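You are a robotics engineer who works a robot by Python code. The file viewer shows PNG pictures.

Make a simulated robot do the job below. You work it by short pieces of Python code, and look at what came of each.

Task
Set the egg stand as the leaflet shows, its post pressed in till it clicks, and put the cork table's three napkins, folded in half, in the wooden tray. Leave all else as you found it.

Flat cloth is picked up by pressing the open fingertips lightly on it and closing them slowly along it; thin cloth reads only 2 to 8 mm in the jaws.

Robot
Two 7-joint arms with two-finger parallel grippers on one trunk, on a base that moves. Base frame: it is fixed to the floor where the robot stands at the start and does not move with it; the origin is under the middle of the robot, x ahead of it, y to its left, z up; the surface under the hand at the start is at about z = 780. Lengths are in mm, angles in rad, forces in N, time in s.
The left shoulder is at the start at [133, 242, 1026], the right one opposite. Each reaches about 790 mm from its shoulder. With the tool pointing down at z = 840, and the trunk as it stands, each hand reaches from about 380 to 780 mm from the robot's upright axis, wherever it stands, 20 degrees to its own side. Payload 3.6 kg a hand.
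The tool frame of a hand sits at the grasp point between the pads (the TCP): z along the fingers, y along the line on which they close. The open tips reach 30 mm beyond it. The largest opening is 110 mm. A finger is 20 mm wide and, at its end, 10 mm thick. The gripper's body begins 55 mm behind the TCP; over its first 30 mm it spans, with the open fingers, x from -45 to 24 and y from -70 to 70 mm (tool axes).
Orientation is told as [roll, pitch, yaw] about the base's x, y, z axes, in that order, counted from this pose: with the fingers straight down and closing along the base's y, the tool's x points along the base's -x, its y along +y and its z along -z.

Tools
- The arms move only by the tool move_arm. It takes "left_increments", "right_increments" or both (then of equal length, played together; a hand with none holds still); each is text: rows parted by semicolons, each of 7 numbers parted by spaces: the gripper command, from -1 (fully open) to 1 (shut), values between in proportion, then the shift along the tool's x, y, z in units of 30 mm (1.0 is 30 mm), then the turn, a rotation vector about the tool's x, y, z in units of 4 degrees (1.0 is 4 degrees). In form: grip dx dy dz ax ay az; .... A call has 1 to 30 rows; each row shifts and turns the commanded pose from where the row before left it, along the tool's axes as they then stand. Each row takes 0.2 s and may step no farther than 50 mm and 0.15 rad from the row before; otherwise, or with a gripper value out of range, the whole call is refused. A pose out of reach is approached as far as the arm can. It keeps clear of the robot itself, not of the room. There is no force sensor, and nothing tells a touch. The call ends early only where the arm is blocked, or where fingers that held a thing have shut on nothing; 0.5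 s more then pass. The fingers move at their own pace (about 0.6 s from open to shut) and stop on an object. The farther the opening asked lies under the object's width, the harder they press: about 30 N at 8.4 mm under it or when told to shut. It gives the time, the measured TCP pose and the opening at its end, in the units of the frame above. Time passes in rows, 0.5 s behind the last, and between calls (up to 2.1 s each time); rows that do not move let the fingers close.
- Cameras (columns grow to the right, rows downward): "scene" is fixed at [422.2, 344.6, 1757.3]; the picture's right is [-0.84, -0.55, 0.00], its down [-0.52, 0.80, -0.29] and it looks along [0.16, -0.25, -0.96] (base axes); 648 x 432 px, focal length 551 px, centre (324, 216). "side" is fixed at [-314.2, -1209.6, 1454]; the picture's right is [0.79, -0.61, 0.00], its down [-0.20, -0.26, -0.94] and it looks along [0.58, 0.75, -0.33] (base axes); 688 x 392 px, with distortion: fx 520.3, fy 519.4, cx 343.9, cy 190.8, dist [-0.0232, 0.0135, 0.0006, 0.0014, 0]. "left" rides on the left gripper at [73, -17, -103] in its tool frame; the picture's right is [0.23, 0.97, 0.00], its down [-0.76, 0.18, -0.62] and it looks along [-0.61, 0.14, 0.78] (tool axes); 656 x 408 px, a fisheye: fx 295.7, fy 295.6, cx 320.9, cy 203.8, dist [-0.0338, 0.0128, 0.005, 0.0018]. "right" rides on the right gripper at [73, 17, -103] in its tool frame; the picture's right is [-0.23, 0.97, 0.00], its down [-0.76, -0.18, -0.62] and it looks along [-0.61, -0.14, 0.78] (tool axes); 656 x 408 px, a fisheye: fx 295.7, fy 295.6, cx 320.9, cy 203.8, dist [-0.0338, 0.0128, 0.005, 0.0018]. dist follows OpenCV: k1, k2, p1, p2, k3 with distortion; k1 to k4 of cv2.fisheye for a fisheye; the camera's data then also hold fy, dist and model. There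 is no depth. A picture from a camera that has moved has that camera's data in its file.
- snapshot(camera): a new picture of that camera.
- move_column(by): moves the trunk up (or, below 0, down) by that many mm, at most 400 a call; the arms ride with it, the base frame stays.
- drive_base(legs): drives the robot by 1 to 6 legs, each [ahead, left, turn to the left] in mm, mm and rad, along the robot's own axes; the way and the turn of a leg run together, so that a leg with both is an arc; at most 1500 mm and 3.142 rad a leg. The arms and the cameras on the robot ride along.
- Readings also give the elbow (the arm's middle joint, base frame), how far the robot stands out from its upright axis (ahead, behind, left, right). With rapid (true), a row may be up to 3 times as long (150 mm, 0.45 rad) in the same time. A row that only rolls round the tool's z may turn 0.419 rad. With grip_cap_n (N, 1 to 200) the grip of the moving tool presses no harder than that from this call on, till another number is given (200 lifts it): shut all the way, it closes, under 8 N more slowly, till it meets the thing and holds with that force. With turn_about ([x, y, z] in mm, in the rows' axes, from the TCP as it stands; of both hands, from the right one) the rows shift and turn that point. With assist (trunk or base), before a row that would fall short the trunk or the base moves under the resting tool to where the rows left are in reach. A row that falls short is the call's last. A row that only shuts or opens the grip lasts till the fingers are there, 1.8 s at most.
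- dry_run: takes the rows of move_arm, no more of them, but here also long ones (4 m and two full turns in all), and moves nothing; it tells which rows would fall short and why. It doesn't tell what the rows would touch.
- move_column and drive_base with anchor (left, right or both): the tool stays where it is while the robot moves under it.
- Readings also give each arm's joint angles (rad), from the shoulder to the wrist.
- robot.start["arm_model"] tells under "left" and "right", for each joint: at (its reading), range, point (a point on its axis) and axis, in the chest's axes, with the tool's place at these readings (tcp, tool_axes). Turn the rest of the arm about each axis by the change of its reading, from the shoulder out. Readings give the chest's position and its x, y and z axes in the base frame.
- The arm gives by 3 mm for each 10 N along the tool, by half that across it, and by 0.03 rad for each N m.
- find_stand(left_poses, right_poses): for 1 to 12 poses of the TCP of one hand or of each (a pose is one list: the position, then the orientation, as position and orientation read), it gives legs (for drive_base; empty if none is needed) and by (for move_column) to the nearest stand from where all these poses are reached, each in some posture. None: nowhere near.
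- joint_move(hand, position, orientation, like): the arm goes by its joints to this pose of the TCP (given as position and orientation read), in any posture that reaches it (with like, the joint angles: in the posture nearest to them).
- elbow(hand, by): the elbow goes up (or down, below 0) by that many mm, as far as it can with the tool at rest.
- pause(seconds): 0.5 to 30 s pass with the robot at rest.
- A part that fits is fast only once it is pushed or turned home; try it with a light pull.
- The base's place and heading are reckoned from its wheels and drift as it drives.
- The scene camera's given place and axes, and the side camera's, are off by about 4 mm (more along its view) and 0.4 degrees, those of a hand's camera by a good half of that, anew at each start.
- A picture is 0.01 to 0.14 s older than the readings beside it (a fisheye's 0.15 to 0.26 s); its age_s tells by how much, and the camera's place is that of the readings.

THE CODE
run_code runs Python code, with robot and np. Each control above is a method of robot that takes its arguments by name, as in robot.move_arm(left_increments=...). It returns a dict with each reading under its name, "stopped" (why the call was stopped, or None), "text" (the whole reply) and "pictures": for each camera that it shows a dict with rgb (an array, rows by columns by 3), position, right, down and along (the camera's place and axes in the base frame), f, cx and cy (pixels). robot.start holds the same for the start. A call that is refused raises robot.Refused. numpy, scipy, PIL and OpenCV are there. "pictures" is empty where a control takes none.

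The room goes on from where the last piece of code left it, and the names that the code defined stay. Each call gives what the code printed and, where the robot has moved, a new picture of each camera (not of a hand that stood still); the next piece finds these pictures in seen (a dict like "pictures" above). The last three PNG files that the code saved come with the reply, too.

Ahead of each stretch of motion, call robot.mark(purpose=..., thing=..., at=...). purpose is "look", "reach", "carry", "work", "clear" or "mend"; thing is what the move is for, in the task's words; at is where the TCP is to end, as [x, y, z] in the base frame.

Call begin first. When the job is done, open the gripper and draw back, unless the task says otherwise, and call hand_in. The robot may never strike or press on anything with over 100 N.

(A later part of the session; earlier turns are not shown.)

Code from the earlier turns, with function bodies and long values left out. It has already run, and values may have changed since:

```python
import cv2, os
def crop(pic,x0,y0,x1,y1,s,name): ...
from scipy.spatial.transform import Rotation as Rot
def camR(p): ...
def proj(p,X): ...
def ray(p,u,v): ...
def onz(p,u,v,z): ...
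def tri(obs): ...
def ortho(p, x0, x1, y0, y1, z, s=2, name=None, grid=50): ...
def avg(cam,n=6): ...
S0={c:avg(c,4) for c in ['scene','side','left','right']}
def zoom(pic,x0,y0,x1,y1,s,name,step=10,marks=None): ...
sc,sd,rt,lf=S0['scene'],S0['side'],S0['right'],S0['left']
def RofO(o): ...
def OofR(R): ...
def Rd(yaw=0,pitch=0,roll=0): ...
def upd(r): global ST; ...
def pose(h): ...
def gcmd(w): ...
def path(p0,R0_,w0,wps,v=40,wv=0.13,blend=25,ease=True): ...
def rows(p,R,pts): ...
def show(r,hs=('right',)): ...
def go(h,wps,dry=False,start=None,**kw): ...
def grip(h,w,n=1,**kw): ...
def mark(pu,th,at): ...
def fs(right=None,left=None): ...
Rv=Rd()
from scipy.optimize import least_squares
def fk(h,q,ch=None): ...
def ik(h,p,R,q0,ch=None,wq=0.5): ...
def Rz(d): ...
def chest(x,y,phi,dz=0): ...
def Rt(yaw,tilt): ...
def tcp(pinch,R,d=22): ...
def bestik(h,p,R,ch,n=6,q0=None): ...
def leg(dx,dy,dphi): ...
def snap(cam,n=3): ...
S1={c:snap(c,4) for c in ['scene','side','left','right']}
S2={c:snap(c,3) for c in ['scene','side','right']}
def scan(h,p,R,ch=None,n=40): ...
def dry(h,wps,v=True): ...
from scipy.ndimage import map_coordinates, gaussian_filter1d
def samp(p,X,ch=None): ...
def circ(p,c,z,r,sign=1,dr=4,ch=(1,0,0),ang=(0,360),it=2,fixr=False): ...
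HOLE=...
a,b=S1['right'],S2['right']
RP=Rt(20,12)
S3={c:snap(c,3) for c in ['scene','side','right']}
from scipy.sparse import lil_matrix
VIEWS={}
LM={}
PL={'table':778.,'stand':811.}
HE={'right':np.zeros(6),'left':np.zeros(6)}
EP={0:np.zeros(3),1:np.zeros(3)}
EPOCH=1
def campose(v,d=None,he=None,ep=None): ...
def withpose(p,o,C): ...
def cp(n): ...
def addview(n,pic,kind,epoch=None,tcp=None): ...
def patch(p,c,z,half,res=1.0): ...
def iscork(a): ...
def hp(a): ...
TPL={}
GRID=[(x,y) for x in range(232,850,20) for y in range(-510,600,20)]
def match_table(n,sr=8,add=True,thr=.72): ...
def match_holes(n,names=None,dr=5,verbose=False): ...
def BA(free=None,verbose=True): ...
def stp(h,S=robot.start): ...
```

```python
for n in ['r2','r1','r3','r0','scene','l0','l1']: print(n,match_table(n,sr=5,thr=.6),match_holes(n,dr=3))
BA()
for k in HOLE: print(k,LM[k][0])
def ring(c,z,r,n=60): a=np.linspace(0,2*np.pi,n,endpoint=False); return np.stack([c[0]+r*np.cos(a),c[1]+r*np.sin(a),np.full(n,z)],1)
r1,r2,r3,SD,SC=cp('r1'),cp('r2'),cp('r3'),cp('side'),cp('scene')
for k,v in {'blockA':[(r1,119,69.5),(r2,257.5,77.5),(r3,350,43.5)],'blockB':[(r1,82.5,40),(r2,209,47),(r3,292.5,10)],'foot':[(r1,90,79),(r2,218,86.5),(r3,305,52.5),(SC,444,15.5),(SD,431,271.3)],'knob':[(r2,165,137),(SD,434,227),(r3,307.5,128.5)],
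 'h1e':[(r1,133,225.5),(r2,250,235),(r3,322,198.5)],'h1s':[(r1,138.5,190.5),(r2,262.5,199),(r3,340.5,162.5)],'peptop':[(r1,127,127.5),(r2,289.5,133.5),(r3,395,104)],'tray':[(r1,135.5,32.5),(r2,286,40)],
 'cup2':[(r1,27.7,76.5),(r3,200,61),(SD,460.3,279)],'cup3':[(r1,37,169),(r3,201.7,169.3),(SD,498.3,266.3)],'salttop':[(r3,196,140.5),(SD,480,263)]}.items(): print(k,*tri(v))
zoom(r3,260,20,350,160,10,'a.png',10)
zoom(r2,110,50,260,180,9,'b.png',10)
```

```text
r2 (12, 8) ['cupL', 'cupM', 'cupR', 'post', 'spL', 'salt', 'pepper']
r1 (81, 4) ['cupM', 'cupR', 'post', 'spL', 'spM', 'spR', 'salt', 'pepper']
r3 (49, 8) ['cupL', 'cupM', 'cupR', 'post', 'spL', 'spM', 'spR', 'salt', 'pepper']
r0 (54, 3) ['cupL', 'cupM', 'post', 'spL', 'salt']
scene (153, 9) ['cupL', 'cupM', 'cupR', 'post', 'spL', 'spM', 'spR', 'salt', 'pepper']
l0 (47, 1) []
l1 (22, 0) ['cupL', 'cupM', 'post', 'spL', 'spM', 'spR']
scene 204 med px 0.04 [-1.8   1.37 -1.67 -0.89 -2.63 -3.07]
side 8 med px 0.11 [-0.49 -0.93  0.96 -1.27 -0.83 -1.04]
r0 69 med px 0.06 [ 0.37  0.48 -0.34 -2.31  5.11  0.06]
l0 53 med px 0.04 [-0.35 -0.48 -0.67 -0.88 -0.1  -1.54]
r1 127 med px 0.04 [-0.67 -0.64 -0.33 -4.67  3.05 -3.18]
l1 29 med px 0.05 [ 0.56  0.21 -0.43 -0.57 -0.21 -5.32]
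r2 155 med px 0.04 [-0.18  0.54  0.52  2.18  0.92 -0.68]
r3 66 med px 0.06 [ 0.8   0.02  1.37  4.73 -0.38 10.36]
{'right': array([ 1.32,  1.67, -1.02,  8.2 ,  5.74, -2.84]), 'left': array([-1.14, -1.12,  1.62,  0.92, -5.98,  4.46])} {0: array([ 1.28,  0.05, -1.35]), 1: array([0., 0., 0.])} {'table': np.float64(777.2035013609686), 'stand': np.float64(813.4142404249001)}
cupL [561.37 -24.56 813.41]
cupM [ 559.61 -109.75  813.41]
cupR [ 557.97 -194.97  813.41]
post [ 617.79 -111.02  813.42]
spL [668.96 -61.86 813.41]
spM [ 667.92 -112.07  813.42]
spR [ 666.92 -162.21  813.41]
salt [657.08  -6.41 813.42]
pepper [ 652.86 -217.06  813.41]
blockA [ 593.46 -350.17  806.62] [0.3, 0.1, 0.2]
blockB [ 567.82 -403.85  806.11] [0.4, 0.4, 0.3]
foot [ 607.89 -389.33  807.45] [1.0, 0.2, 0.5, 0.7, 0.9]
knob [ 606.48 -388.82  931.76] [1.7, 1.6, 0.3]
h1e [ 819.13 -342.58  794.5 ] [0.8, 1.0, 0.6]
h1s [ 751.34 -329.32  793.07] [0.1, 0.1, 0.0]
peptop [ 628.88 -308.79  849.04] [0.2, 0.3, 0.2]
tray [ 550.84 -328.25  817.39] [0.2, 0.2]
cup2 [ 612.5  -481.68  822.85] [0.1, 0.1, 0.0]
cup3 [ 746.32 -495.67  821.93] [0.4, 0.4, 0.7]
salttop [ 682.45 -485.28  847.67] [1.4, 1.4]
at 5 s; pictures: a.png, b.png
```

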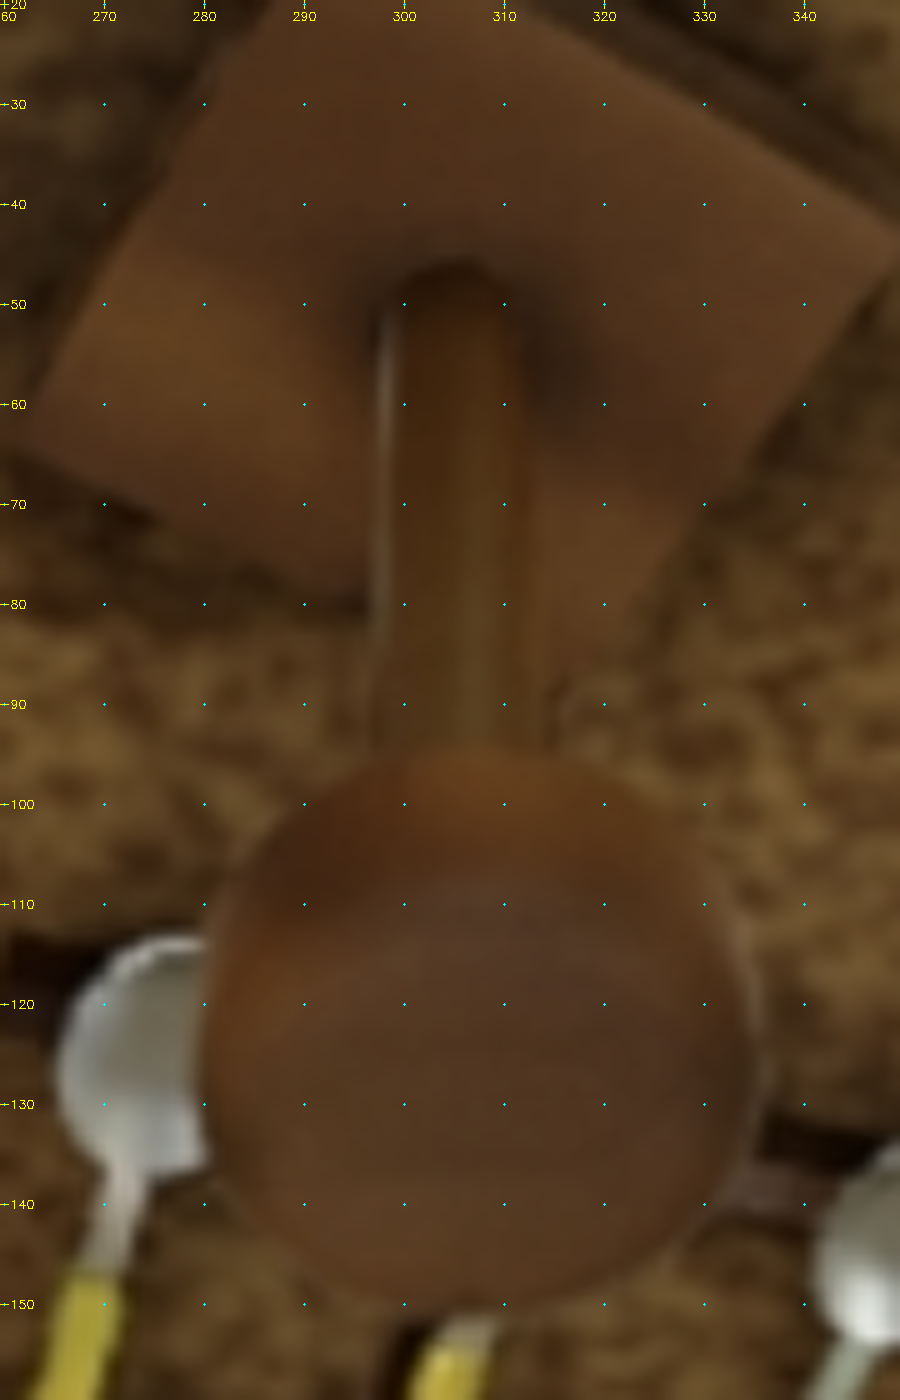

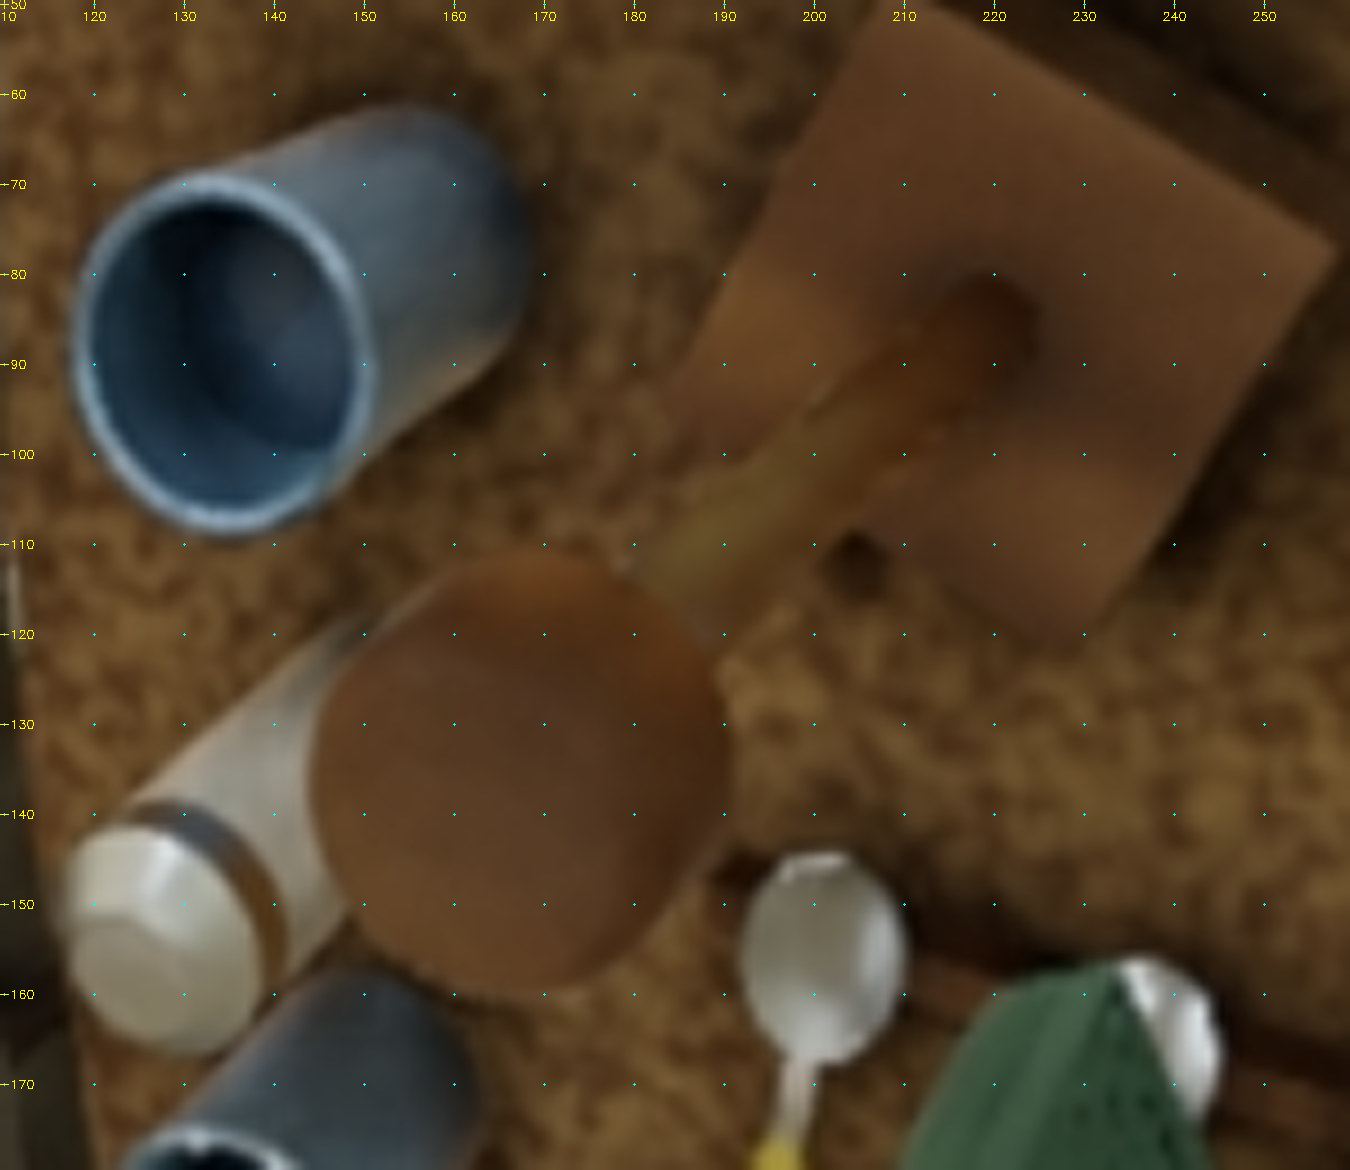

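```python
def toolcam(h,pic,tcp=None):
    # camera in the tool frame, with the hand-eye correction
    tcp=tcp or pic['tcp']; v=dict(pic=pic,kind=h,epoch=1,d=np.zeros(6),tcp=tcp); o,C=campose(v); p,R=tcp
    return withpose(pic,R.T@(o-p),R.T@C)
def truetcp(n):
    v=VIEWS[n]; p,R=v['tcp']; d=v['d']; ep=EP[v['epoch']]; Z=Rot.from_rotvec([0,0,ep[2]/1000]).as_matrix(); c0=np.array([550,-150,0])
    return Z@(p+d[:3]-c0)+c0+[ep[0],ep[1],0], Z@Rot.from_rotvec(d[3:]/1000).as_matrix()@R
TC=toolcam('right',S3['right']); print(TC['position'])
def fingerpts(w):
    L=[]
    for s in(-1,1):
        for x in (-10,10):
            for z in np.arange(-20,30.1,2): L.append((x,s*w/2,z))
        for x in np.arange(-10,10.1,2): L.append((x,s*w/2,30))
        for y in np.arange(0,10.1,2): L.append((10,s*(w/2+y),30))
    return np.array(L,float)
K=np.r_[ring((607.5,-389),931,15),ring((607.5,-389),918,15),ring((607.9,-389.3),807,6)]
zoom(r3,200,30,440,240,6,'a.png',10,marks=np.r_[proj(r3,K),proj(TC,fingerpts(65.1))])
zoom(r2,110,50,260,180,9,'b.png',10,marks=proj(r2,K))
zoom(SD,410,215,460,290,14,'c.png',10,marks=proj(SD,K[::3]))
```

```text
[  73.15   19.69 -104.4 ]
at 5 s; pictures: a.png, b.png, c.png
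```

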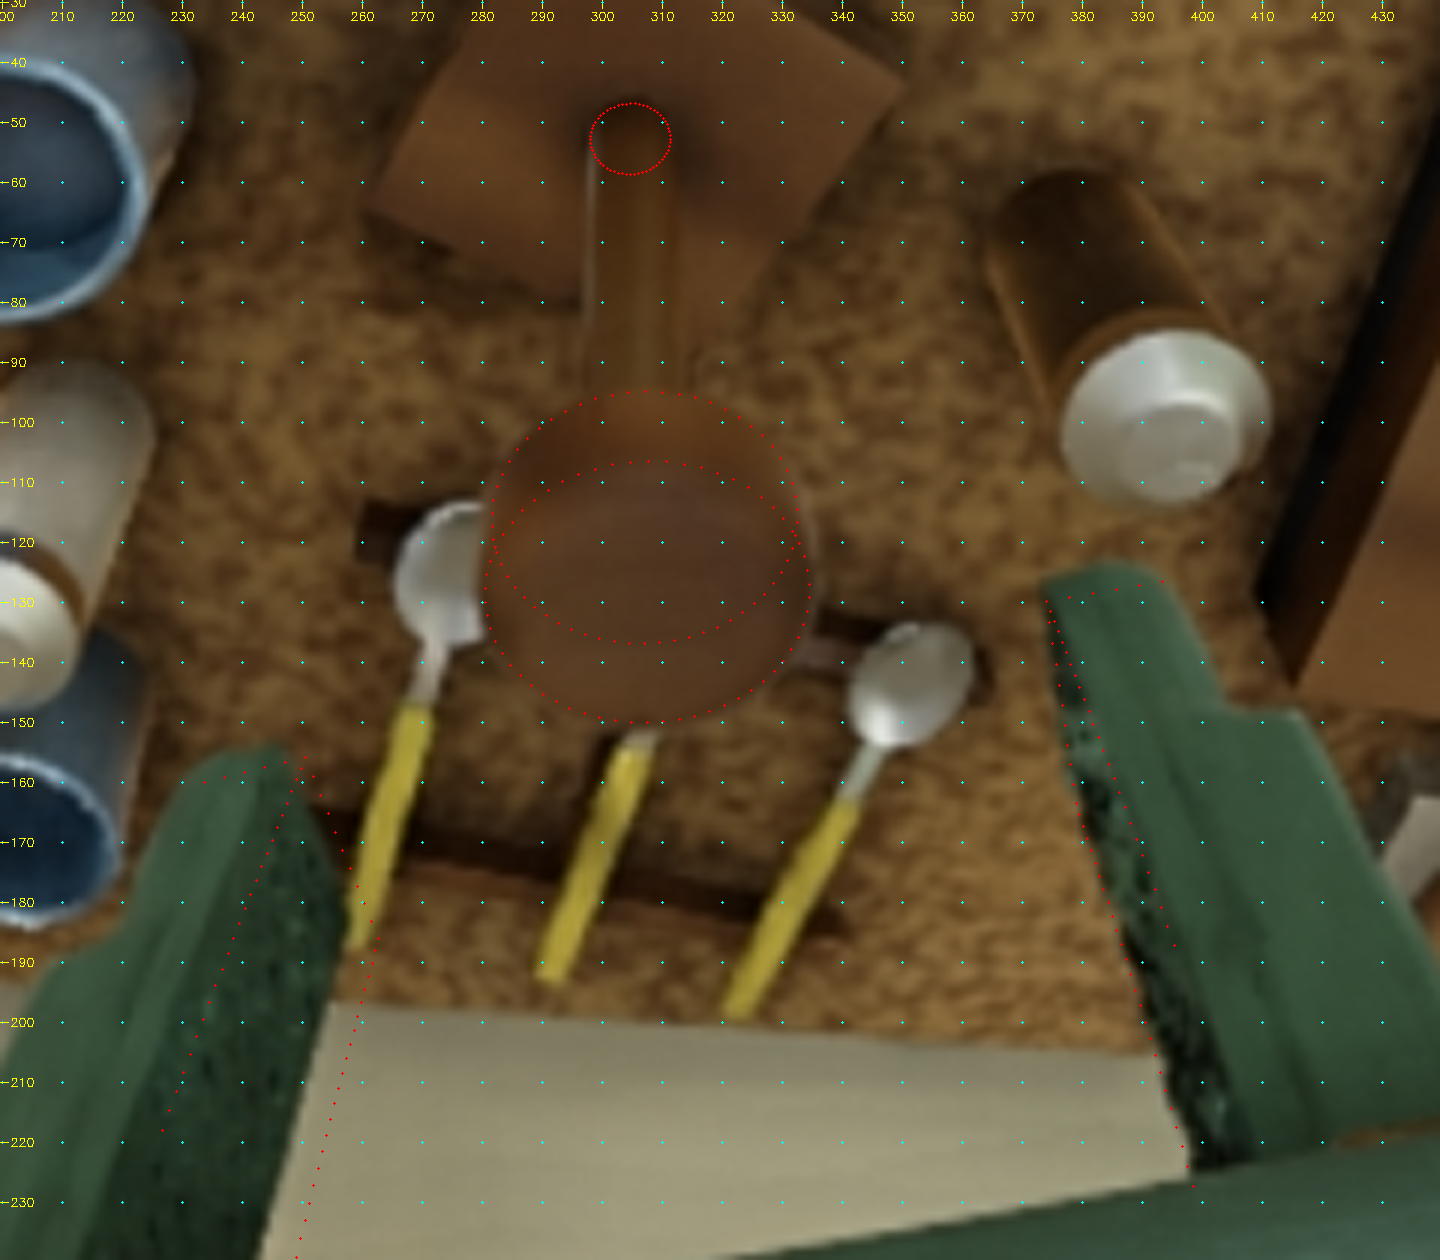

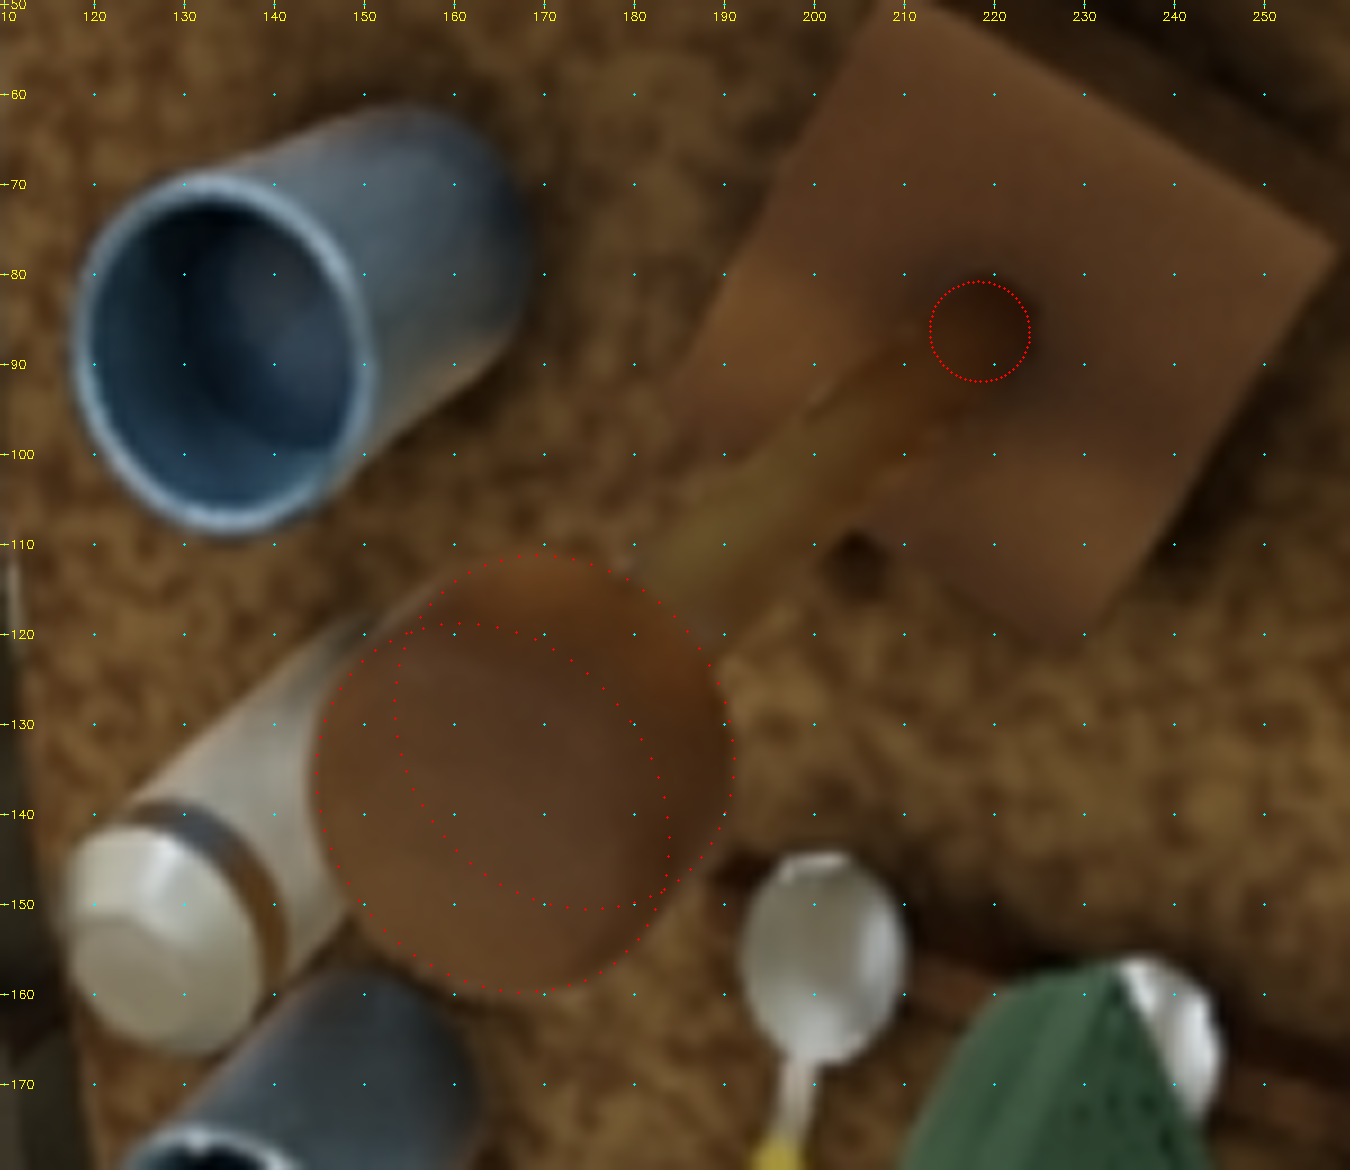

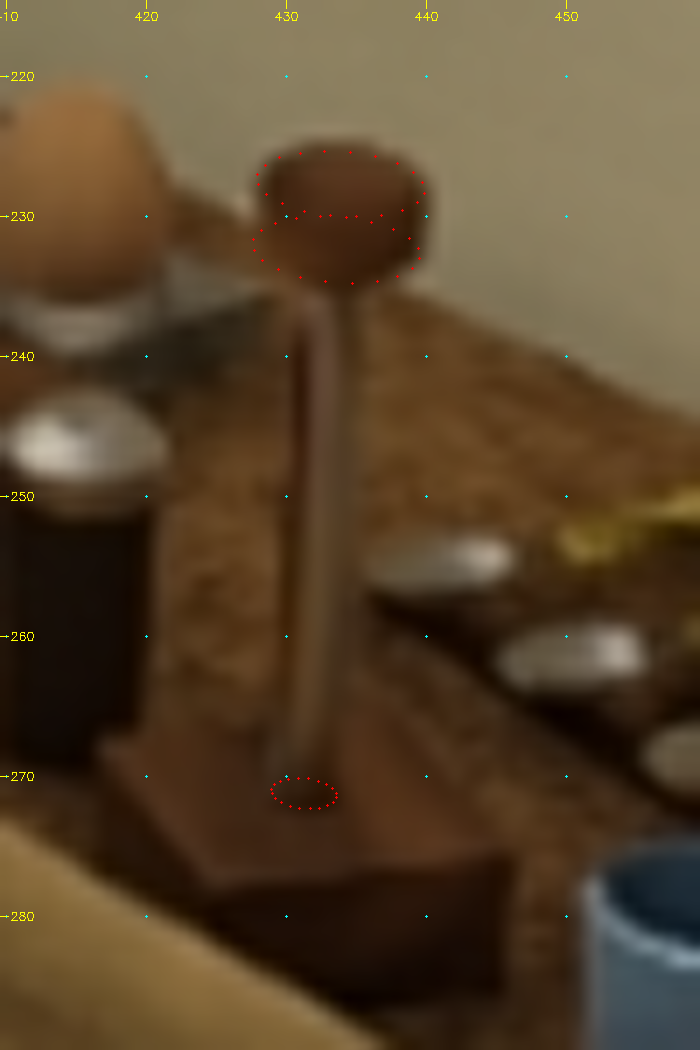

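```python
FOFF={'right':np.array([0,-1.1,0]),'left':np.zeros(3)}
def aim(X,R,n,zt=0,h='right'):
    # told pose that puts finger-centre point (0,0,zt) at map point X with true orientation R, using the pose error of view n
    d=VIEWS[n]['d']; ep=EP[VIEWS[n]['epoch']]; Z=Rot.from_rotvec([0,0,ep[2]/1000]).as_matrix(); c0=np.array([550,-150,0])
    pt=np.array(X,float)-R@(FOFF[h]+[0,0,zt]); 
    return Z.T@(pt-c0-[ep[0],ep[1],0])+c0-d[:3], Rot.from_rotvec(-d[3:]/1000).as_matrix()@Z.T@R
p,R=aim((607.5,-389,924.5),RP,'r3',10); print(p)
mark('reach','egg stand post',p)
r=go('right',[dict(p=p,R=R,w=50)],v=22)
grip('right',0)
S4={c:snap(c,3) for c in ['right']}
```

```text
[ 604.37 -388.7   932.91]
t 6.7 right [604.7, -389.1, 933.3] [ -0.5 -12.   19.9] w 49.0 q [2.485, 1.883, -1.684, 2.051, 2.416, -2.372, 1.279] elb [364.0, -557.8, 984.9]
t 7.6 right [604.1, -388.7, 933.3] [ -0.6 -11.9  19.9] w 30.1 q [2.482, 1.881, -1.682, 2.053, 2.416, -2.37, 1.281] elb [363.9, -558.0, 985.9]
at 8 s; pictures: scene, right, side
```

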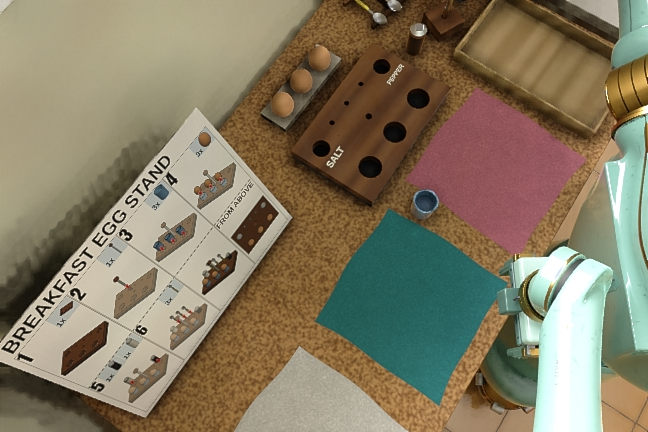

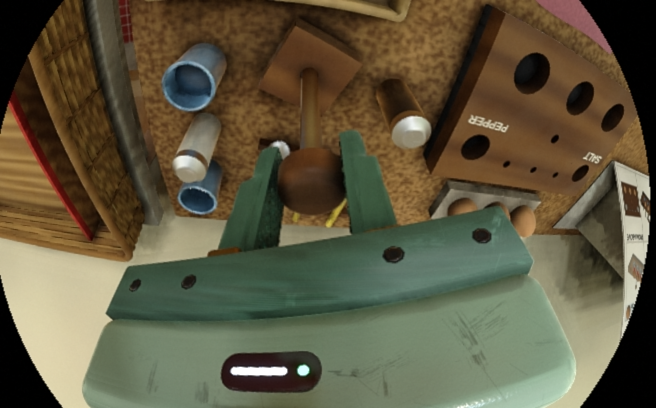

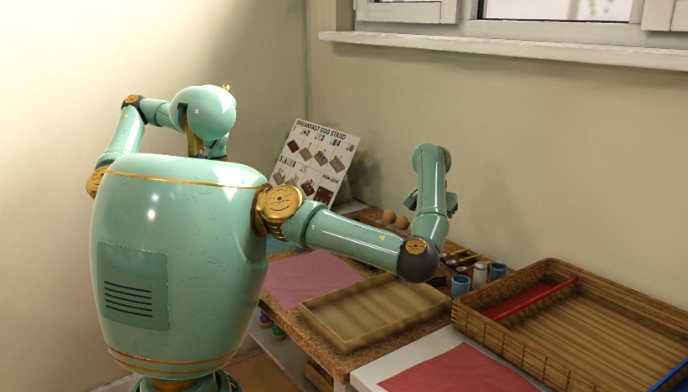

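```python
def reg(n,pic,kind='right',holes=None,ba=True):
    addview(n,pic,kind); a=match_table(n,sr=7,thr=.7,add=False); b=match_holes(n,holes,dr=5) if holes!=[] else []
    pnp(n); a=match_table(n,sr=4,thr=.6); b=match_holes(n,holes,dr=2.5) if holes!=[] else []
    pnp(n); print(n,a,b,VIEWS[n]['d'],'med px %.2f'%VIEWS[n]['err'])
    return cp(n)
def pnp(n):
    v=VIEWS[n]; ks=[k for k in v['obs'] if not(k in TPL and TPL[k][1]==n)]
    if not ks: v['err']=9; return
    X=np.array([LM[k][0] for k in ks]); uv=np.array([v['obs'][k][0] for k in ks]); s=np.array([v['obs'][k][1] for k in ks])
    def f(d):
        r=(proj(withpose(v['pic'],*campose(v,d)),X)-uv)/s[:,None]; nr=np.linalg.norm(r,axis=1,keepdims=True)+1e-9
        return np.r_[(r*np.sqrt(4*np.log1p(nr**2/4))/nr).ravel(),d/[3,3,3,8,8,8]]
    v['d']=least_squares(f,v['d']).x; v['err']=np.median(np.linalg.norm(proj(cp(n),X)-uv,axis=1))
r4=reg('r4',S4['right'])
pt,Rt4=truetcp('r4'); print(pt,np.degrees(OofR(Rt4)))
FOOT_T=Rt4.T@(np.array([607.9,-389.3,807])-pt); AX_T=Rt4.T@[0,0,-1]; print(FOOT_T,AX_T*100)
p0,Rg=pose('right')
tgt=p0+[617.8-607.9,-111+389.3,52]
mark('carry','egg stand post',tgt)
wps=[dict(p=p0+[0,0,36],v=18),dict(p=p0+[-8,10,56],v=25),dict(p=p0+[-30,80,58]),dict(p=tgt+[-5,-60,4]),dict(p=tgt,v=25)]
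rr=go('right',wps,dry=True)
if 'every row is in reach' in rr:
    r=go('right',wps)
    S5={c:snap(c,4) for c in ['scene','side','right']}
    r5=reg('r5',S5['right'])
    zoom(r5,240,20,400,160,9,'a.png',10)
    zoom(S5['scene'],330,40,430,140,12,'b.png',10)
    zoom(S5['side'],330,180,410,260,14,'c.png',10)
```

```text
r4 (61, 7) ['cupL', 'cupM', 'cupR', 'post', 'spL', 'spM', 'spR', 'salt', 'pepper'] [0.54 0.35 0.45 3.33 0.89 2.52] med px 0.12
[ 604.64 -388.35  933.75] [ -0.37 -11.93  19.98]
[ 23.53  -1.2  124.58] [20.68  0.63 97.84]
12 every row is in reach
t 10.6 right [614.7, -110.8, 986.1] [ -0.2 -12.   19.8] w 30.1 q [2.15, 1.052, -1.408, 1.911, 2.442, -2.255, 1.904] elb [527.0, -391.9, 1075.8]
r5 (176, 23) ['post', 'spL', 'spM', 'spR', 'salt', 'pepper'] [-0.87  0.56 -1.11 -2.79  3.47  2.01] med px 0.07
at 11 s; pictures: scene, right, side, a.png, b.png, c.png
```

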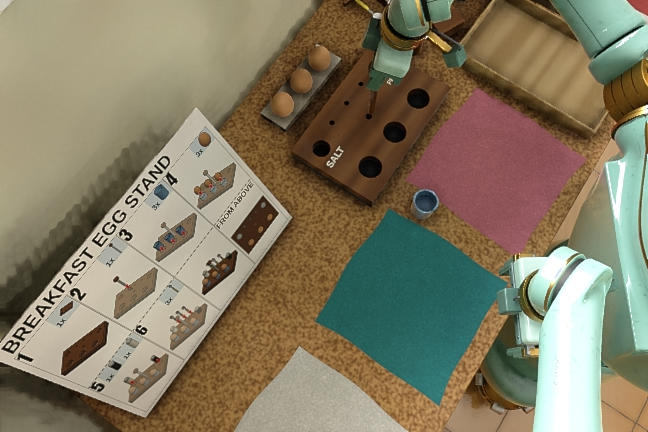

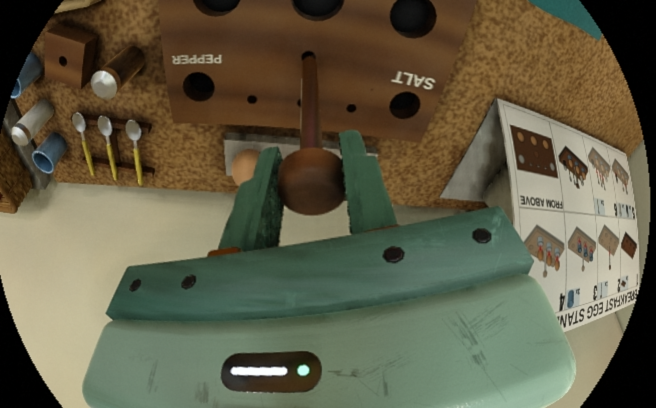

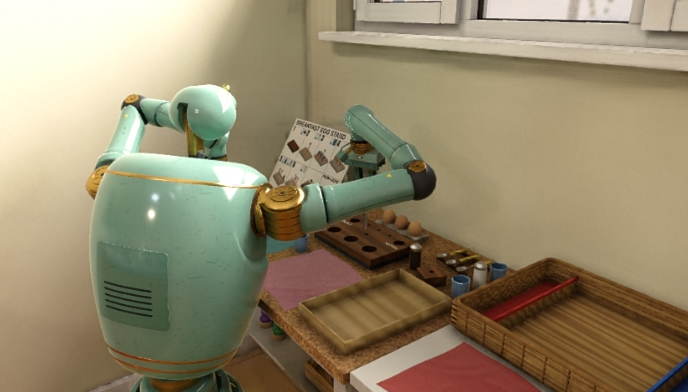

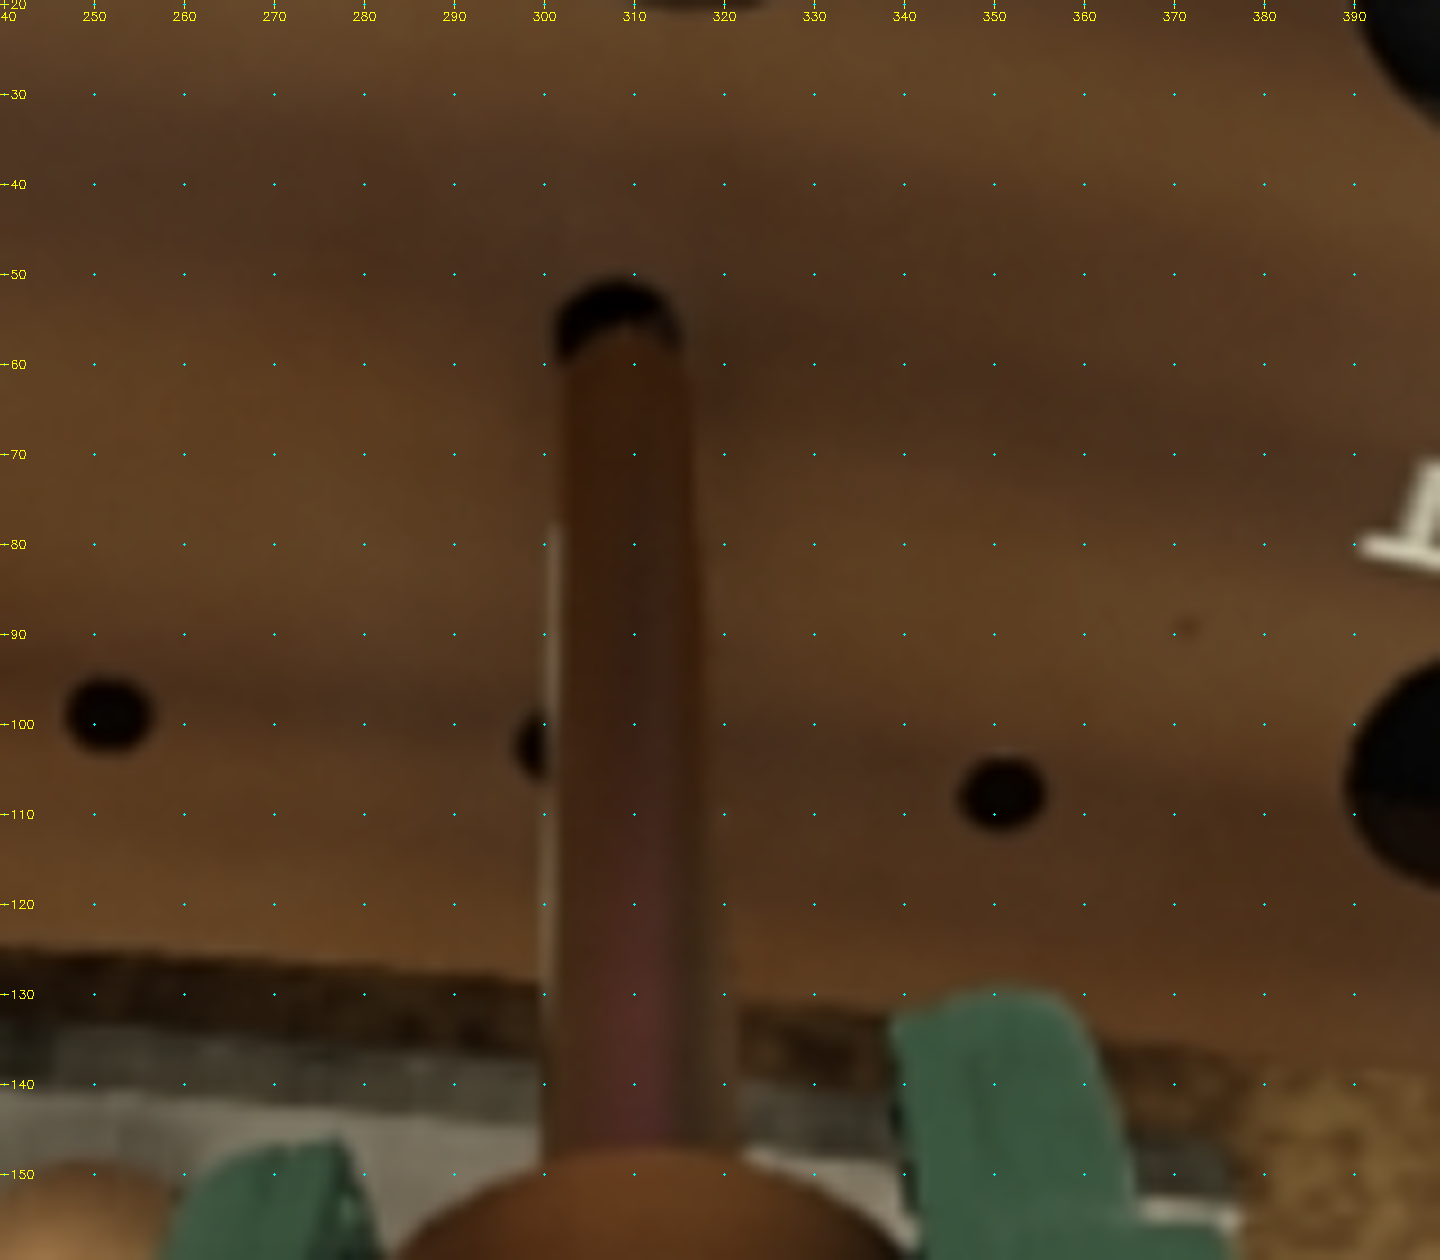

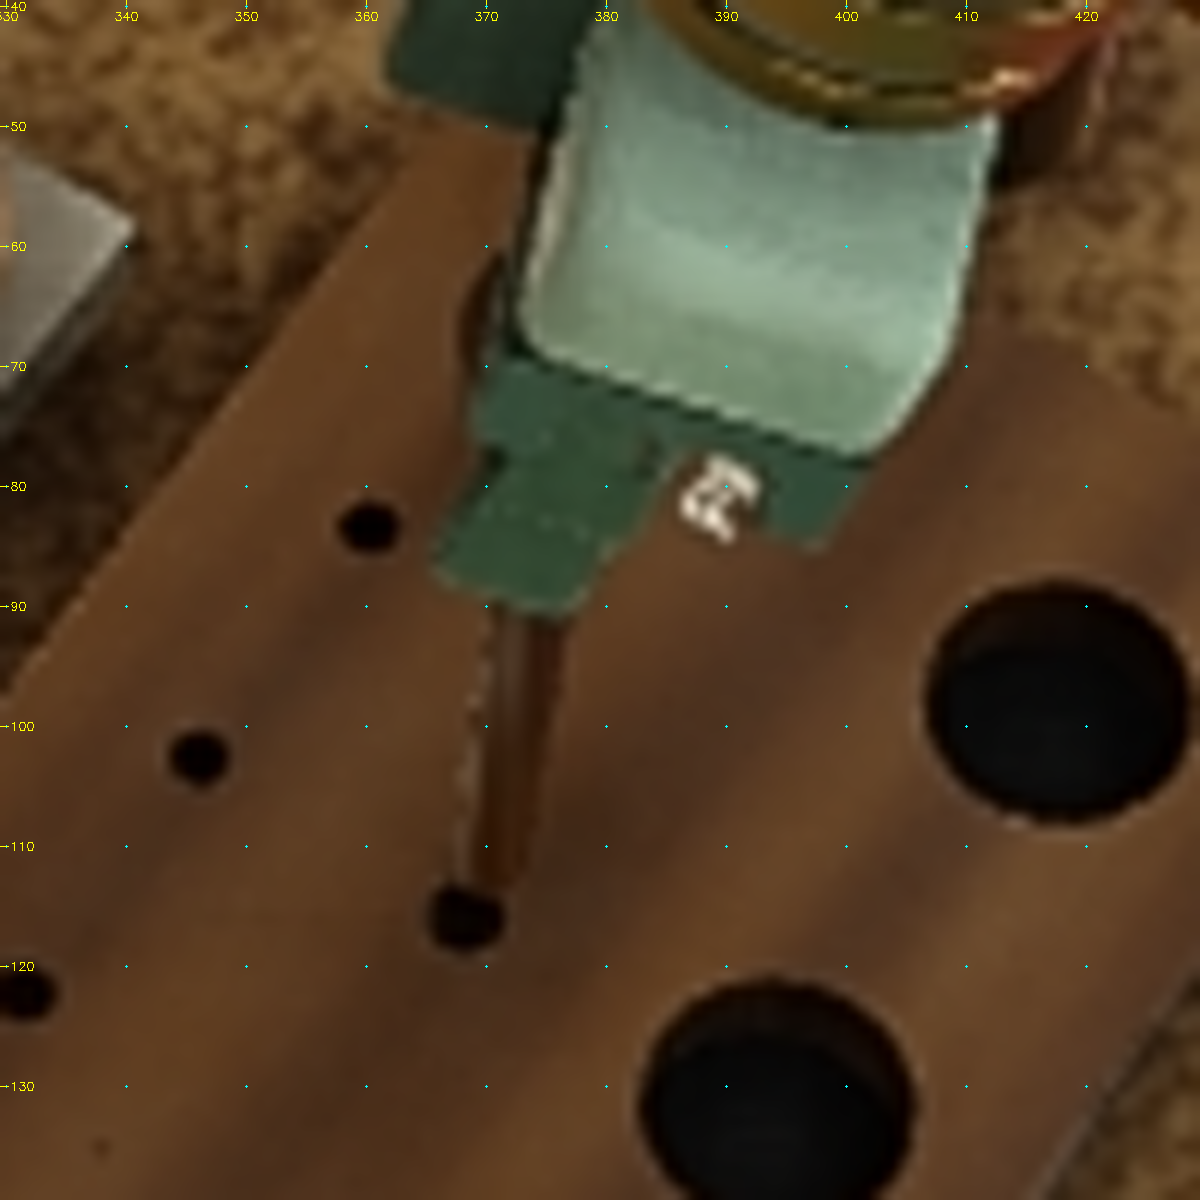

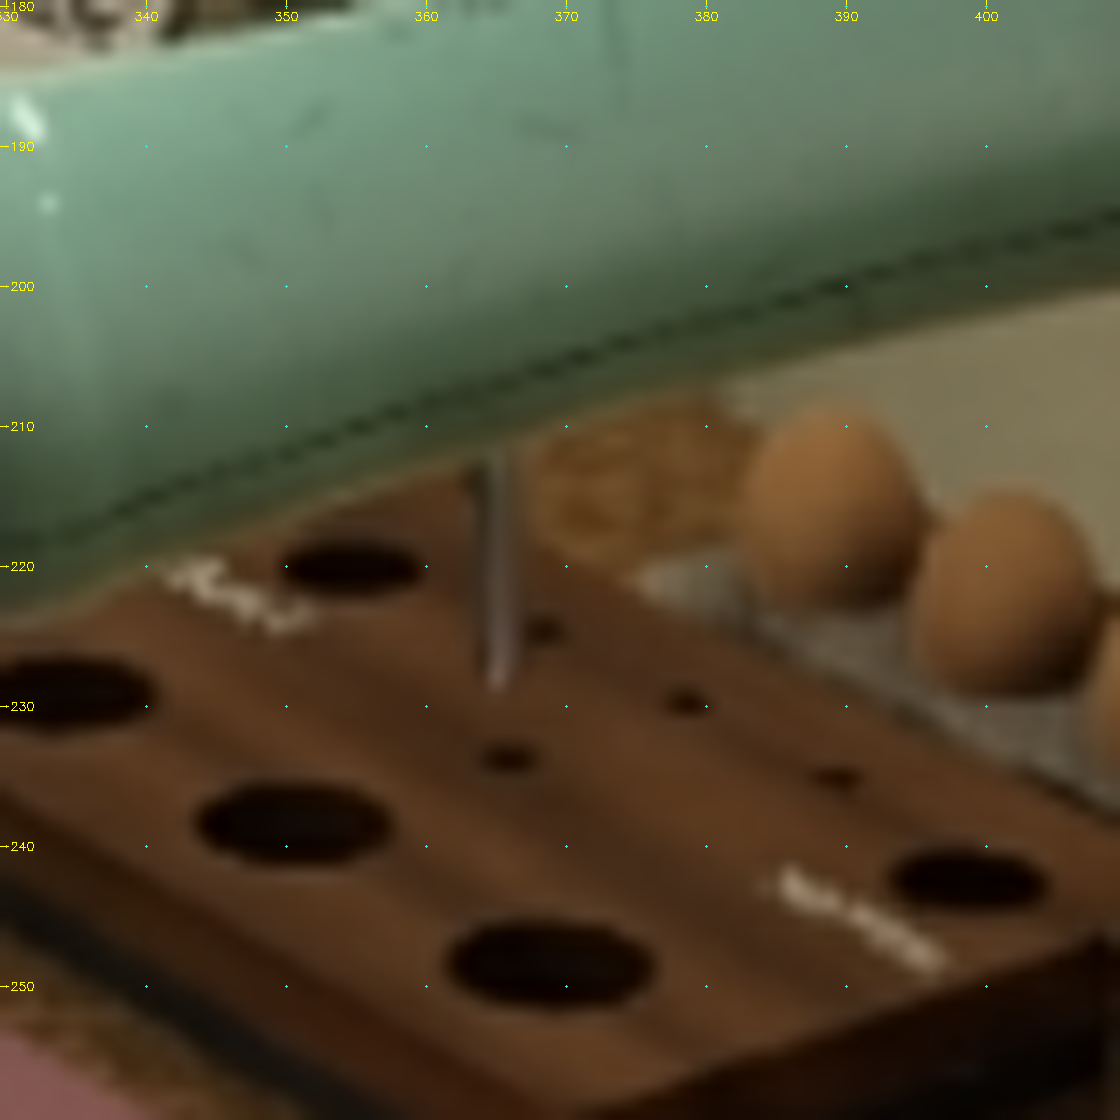

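```python
for k in('post','spM'): VIEWS['r5']['obs'].pop(k)
pnp('r5'); r5=cp('r5'); pt,Rt5=truetcp('r5')
ax=Rt5@AX_T; ft=pt+Rt5@FOOT_T; print(ft,ax*100,LM['post'][0])
tip=ft+ax*(ft[2]-830)/-ax[2]; print(tip)
def fx(n,pic): q=cp(n); q['rgb']=pic['rgb']; return q
K=np.r_[ring(tip,830,5.5,30),ring(tip-30*ax,860,6,30),ring(tip-90*ax,920,6,30)]
def gam(p,g=.6): q=dict(p); q['rgb']=(255*(p['rgb']/255.)**g).astype(np.uint8); return q
zoom(gam(r5),285,40,335,160,12,'a.png',10,marks=proj(r5,np.r_[K,ring(LM['post'][0],813.4,6.3)]))
q=fx('scene',S5['scene']); zoom(gam(q),355,85,390,125,28,'b.png',10,marks=proj(q,np.r_[K,ring(LM['post'][0],813.4,6.3)]))
q=fx('side',S5['side']); zoom(gam(q),350,205,380,240,28,'c.png',10,marks=proj(q,np.r_[K,ring(LM['post'][0],813.4,6.3)]))
```

```text
[ 616.6  -111.08  858.25] [  -0.41    0.05 -100.  ] [ 617.79 -111.02  813.42]
[ 616.49 -111.06  830.  ]
at 11 s; pictures: a.png, b.png, c.png
```

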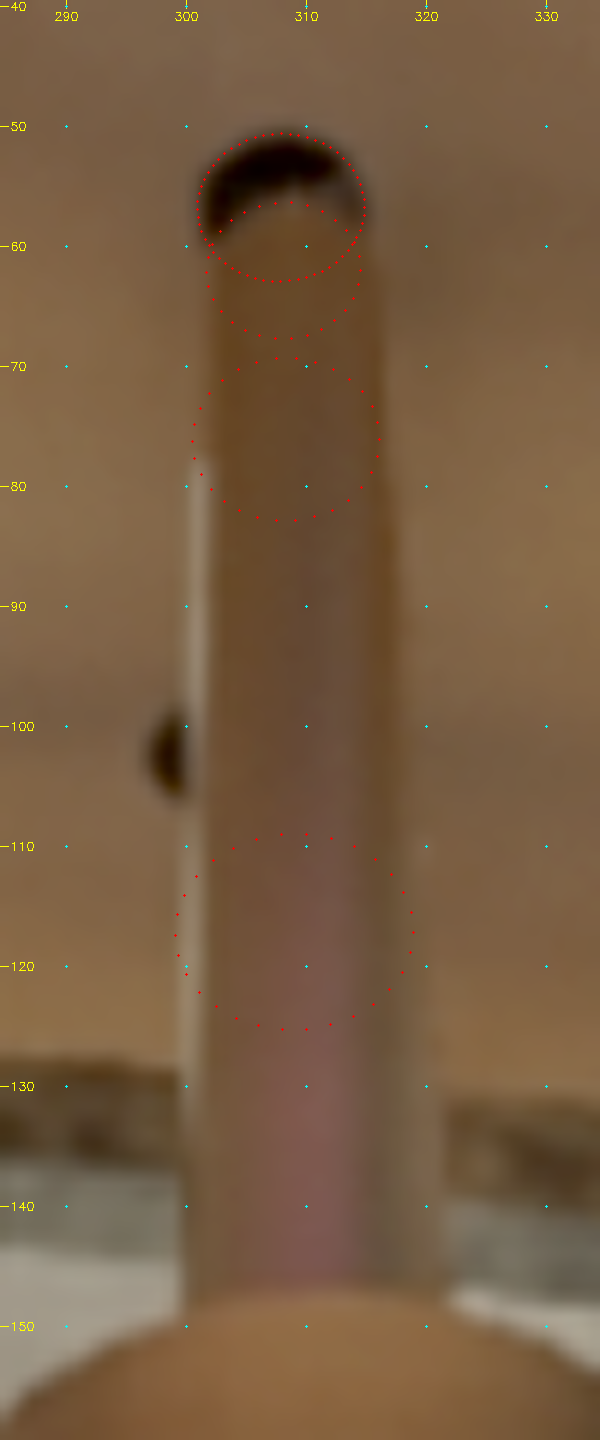

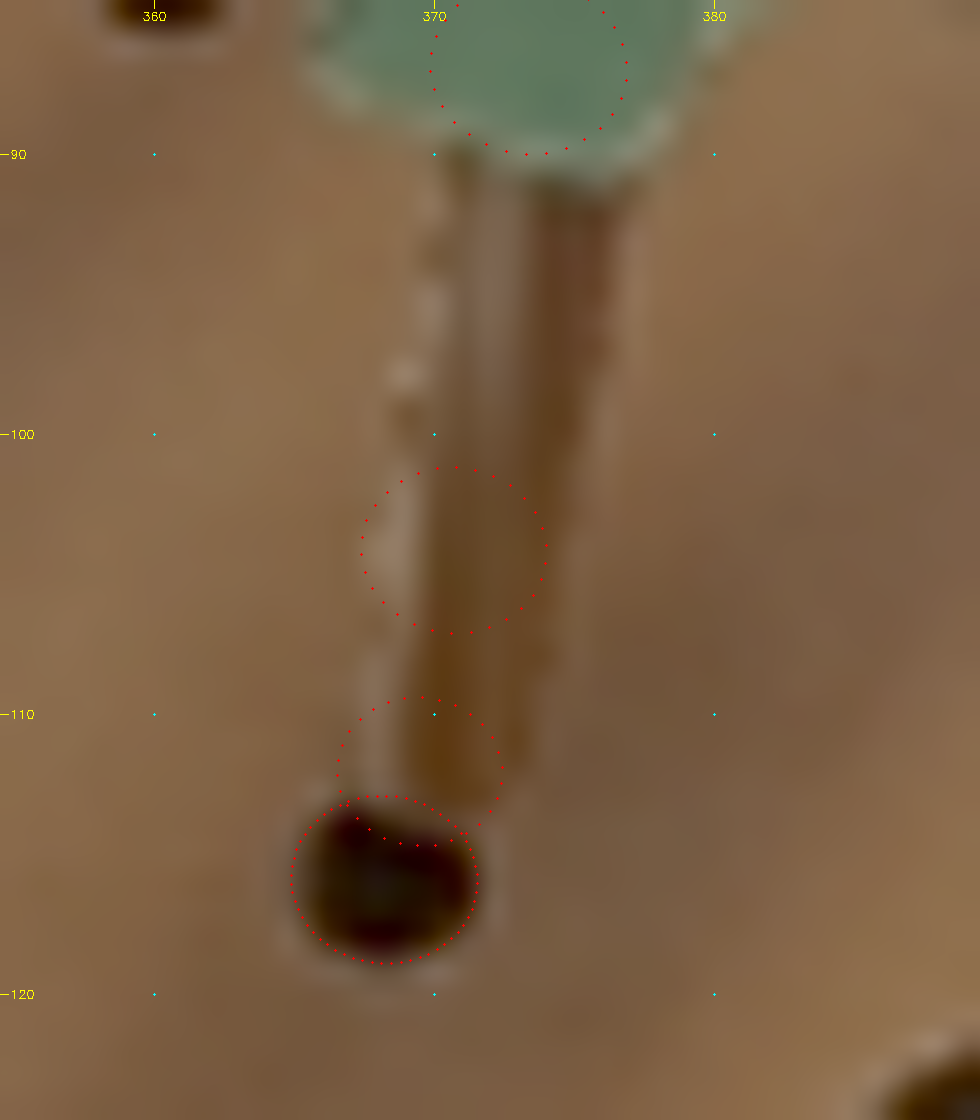

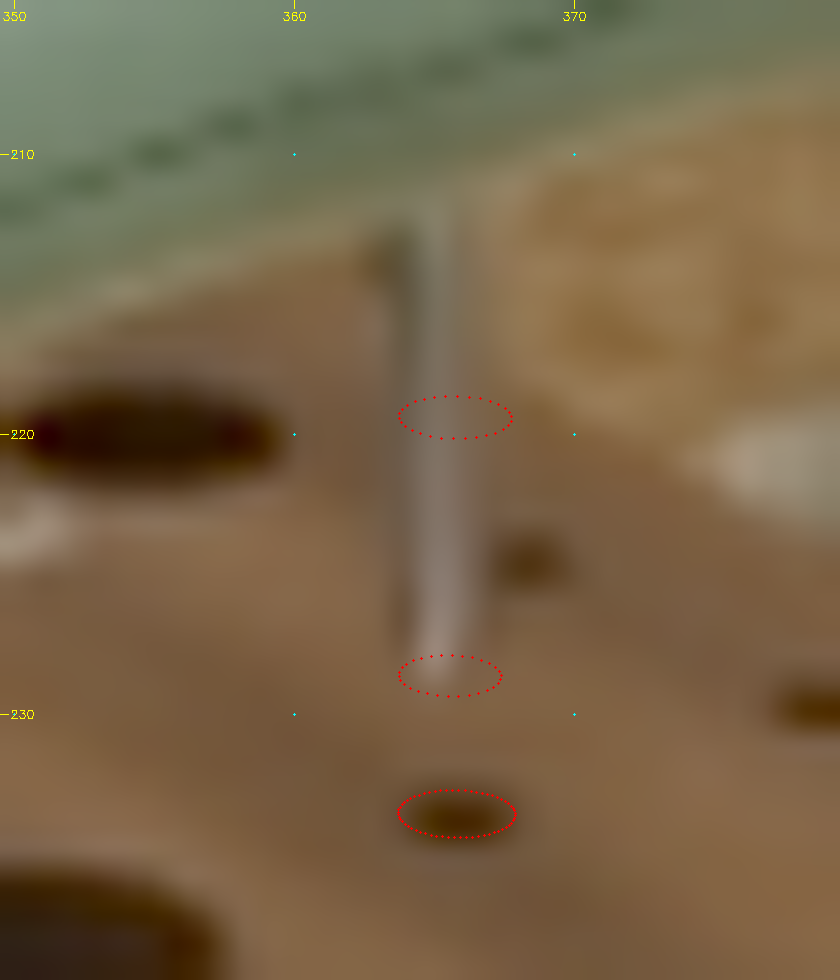

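```python
tip=np.array([615.2,-110.8,831.]); TIP_T=Rt5.T@(tip-pt); print(TIP_T)
ax=np.array([-0.008,0.001,-1]); ax/=np.linalg.norm(ax); AX_T=Rt5.T@ax
def align(a,b):
    v=np.cross(a,b); s=np.linalg.norm(v); return Rot.from_rotvec(v/max(s,1e-12)*np.arctan2(s,a@b)).as_matrix()
Rtrue=align(ax,np.array([0,0,-1.]))@Rt5
def aimT(X,R,n,PT):
    d=VIEWS[n]['d']; pt=np.array(X,float)-R@PT
    return pt-d[:3], Rot.from_rotvec(-d[3:]/1000).as_matrix()@R
p,R=aimT((617.8,-111.0,816.5),Rtrue,'r5',TIP_T); print(p,np.degrees(OofR(R)))
mark('carry','egg stand post',p)
r=go('right',[dict(p=p,R=R)],v=8)
S6={c:snap(c,4) for c in ['scene','side','right']}
r6=reg('r6',S6['right'],holes=['spL','spR','salt','pepper'])
pt,Rt6=truetcp('r6'); tip=pt+Rt6@TIP_T; ax=Rt6@AX_T; print(tip,ax*100)
K=np.r_[ring(tip,tip[2],5.5,30),ring(tip-30*ax,tip[2]+30,6,30),ring(tip-90*ax,tip[2]+90,6,30)]
zoom(gam(r6),285,40,335,160,12,'a.png',10,marks=proj(r6,np.r_[K]))
q=fx('scene',S6['scene']); zoom(gam(q),355,85,390,125,28,'b.png',10,marks=proj(q,np.r_[K]))
q=fx('side',S6['side']); zoom(gam(q),350,205,380,240,28,'c.png',10,marks=proj(q,np.r_[K]))
```

```text
[ 30.27  -0.34 151.01]
[ 616.07 -110.85  971.58] [ -0.39 -12.39  19.87]
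t 12.3 right [615.1, -111.4, 972.1] [ -0.7 -12.1  20. ] w 30.1 q [2.114, 1.061, -1.407, 1.93, 2.396, -2.229, 1.892] elb [527.1, -394.1, 1068.9]
r6 (187, 0) ['spL', 'spR', 'salt', 'pepper'] [ 0.24  0.99 -2.11 -0.44  3.78  1.98] med px 0.06
[ 617.4 -111.8  816. ] [  -0.33   -0.41 -100.  ]
at 12 s; pictures: scene, right, side, a.png, b.png, c.png
```

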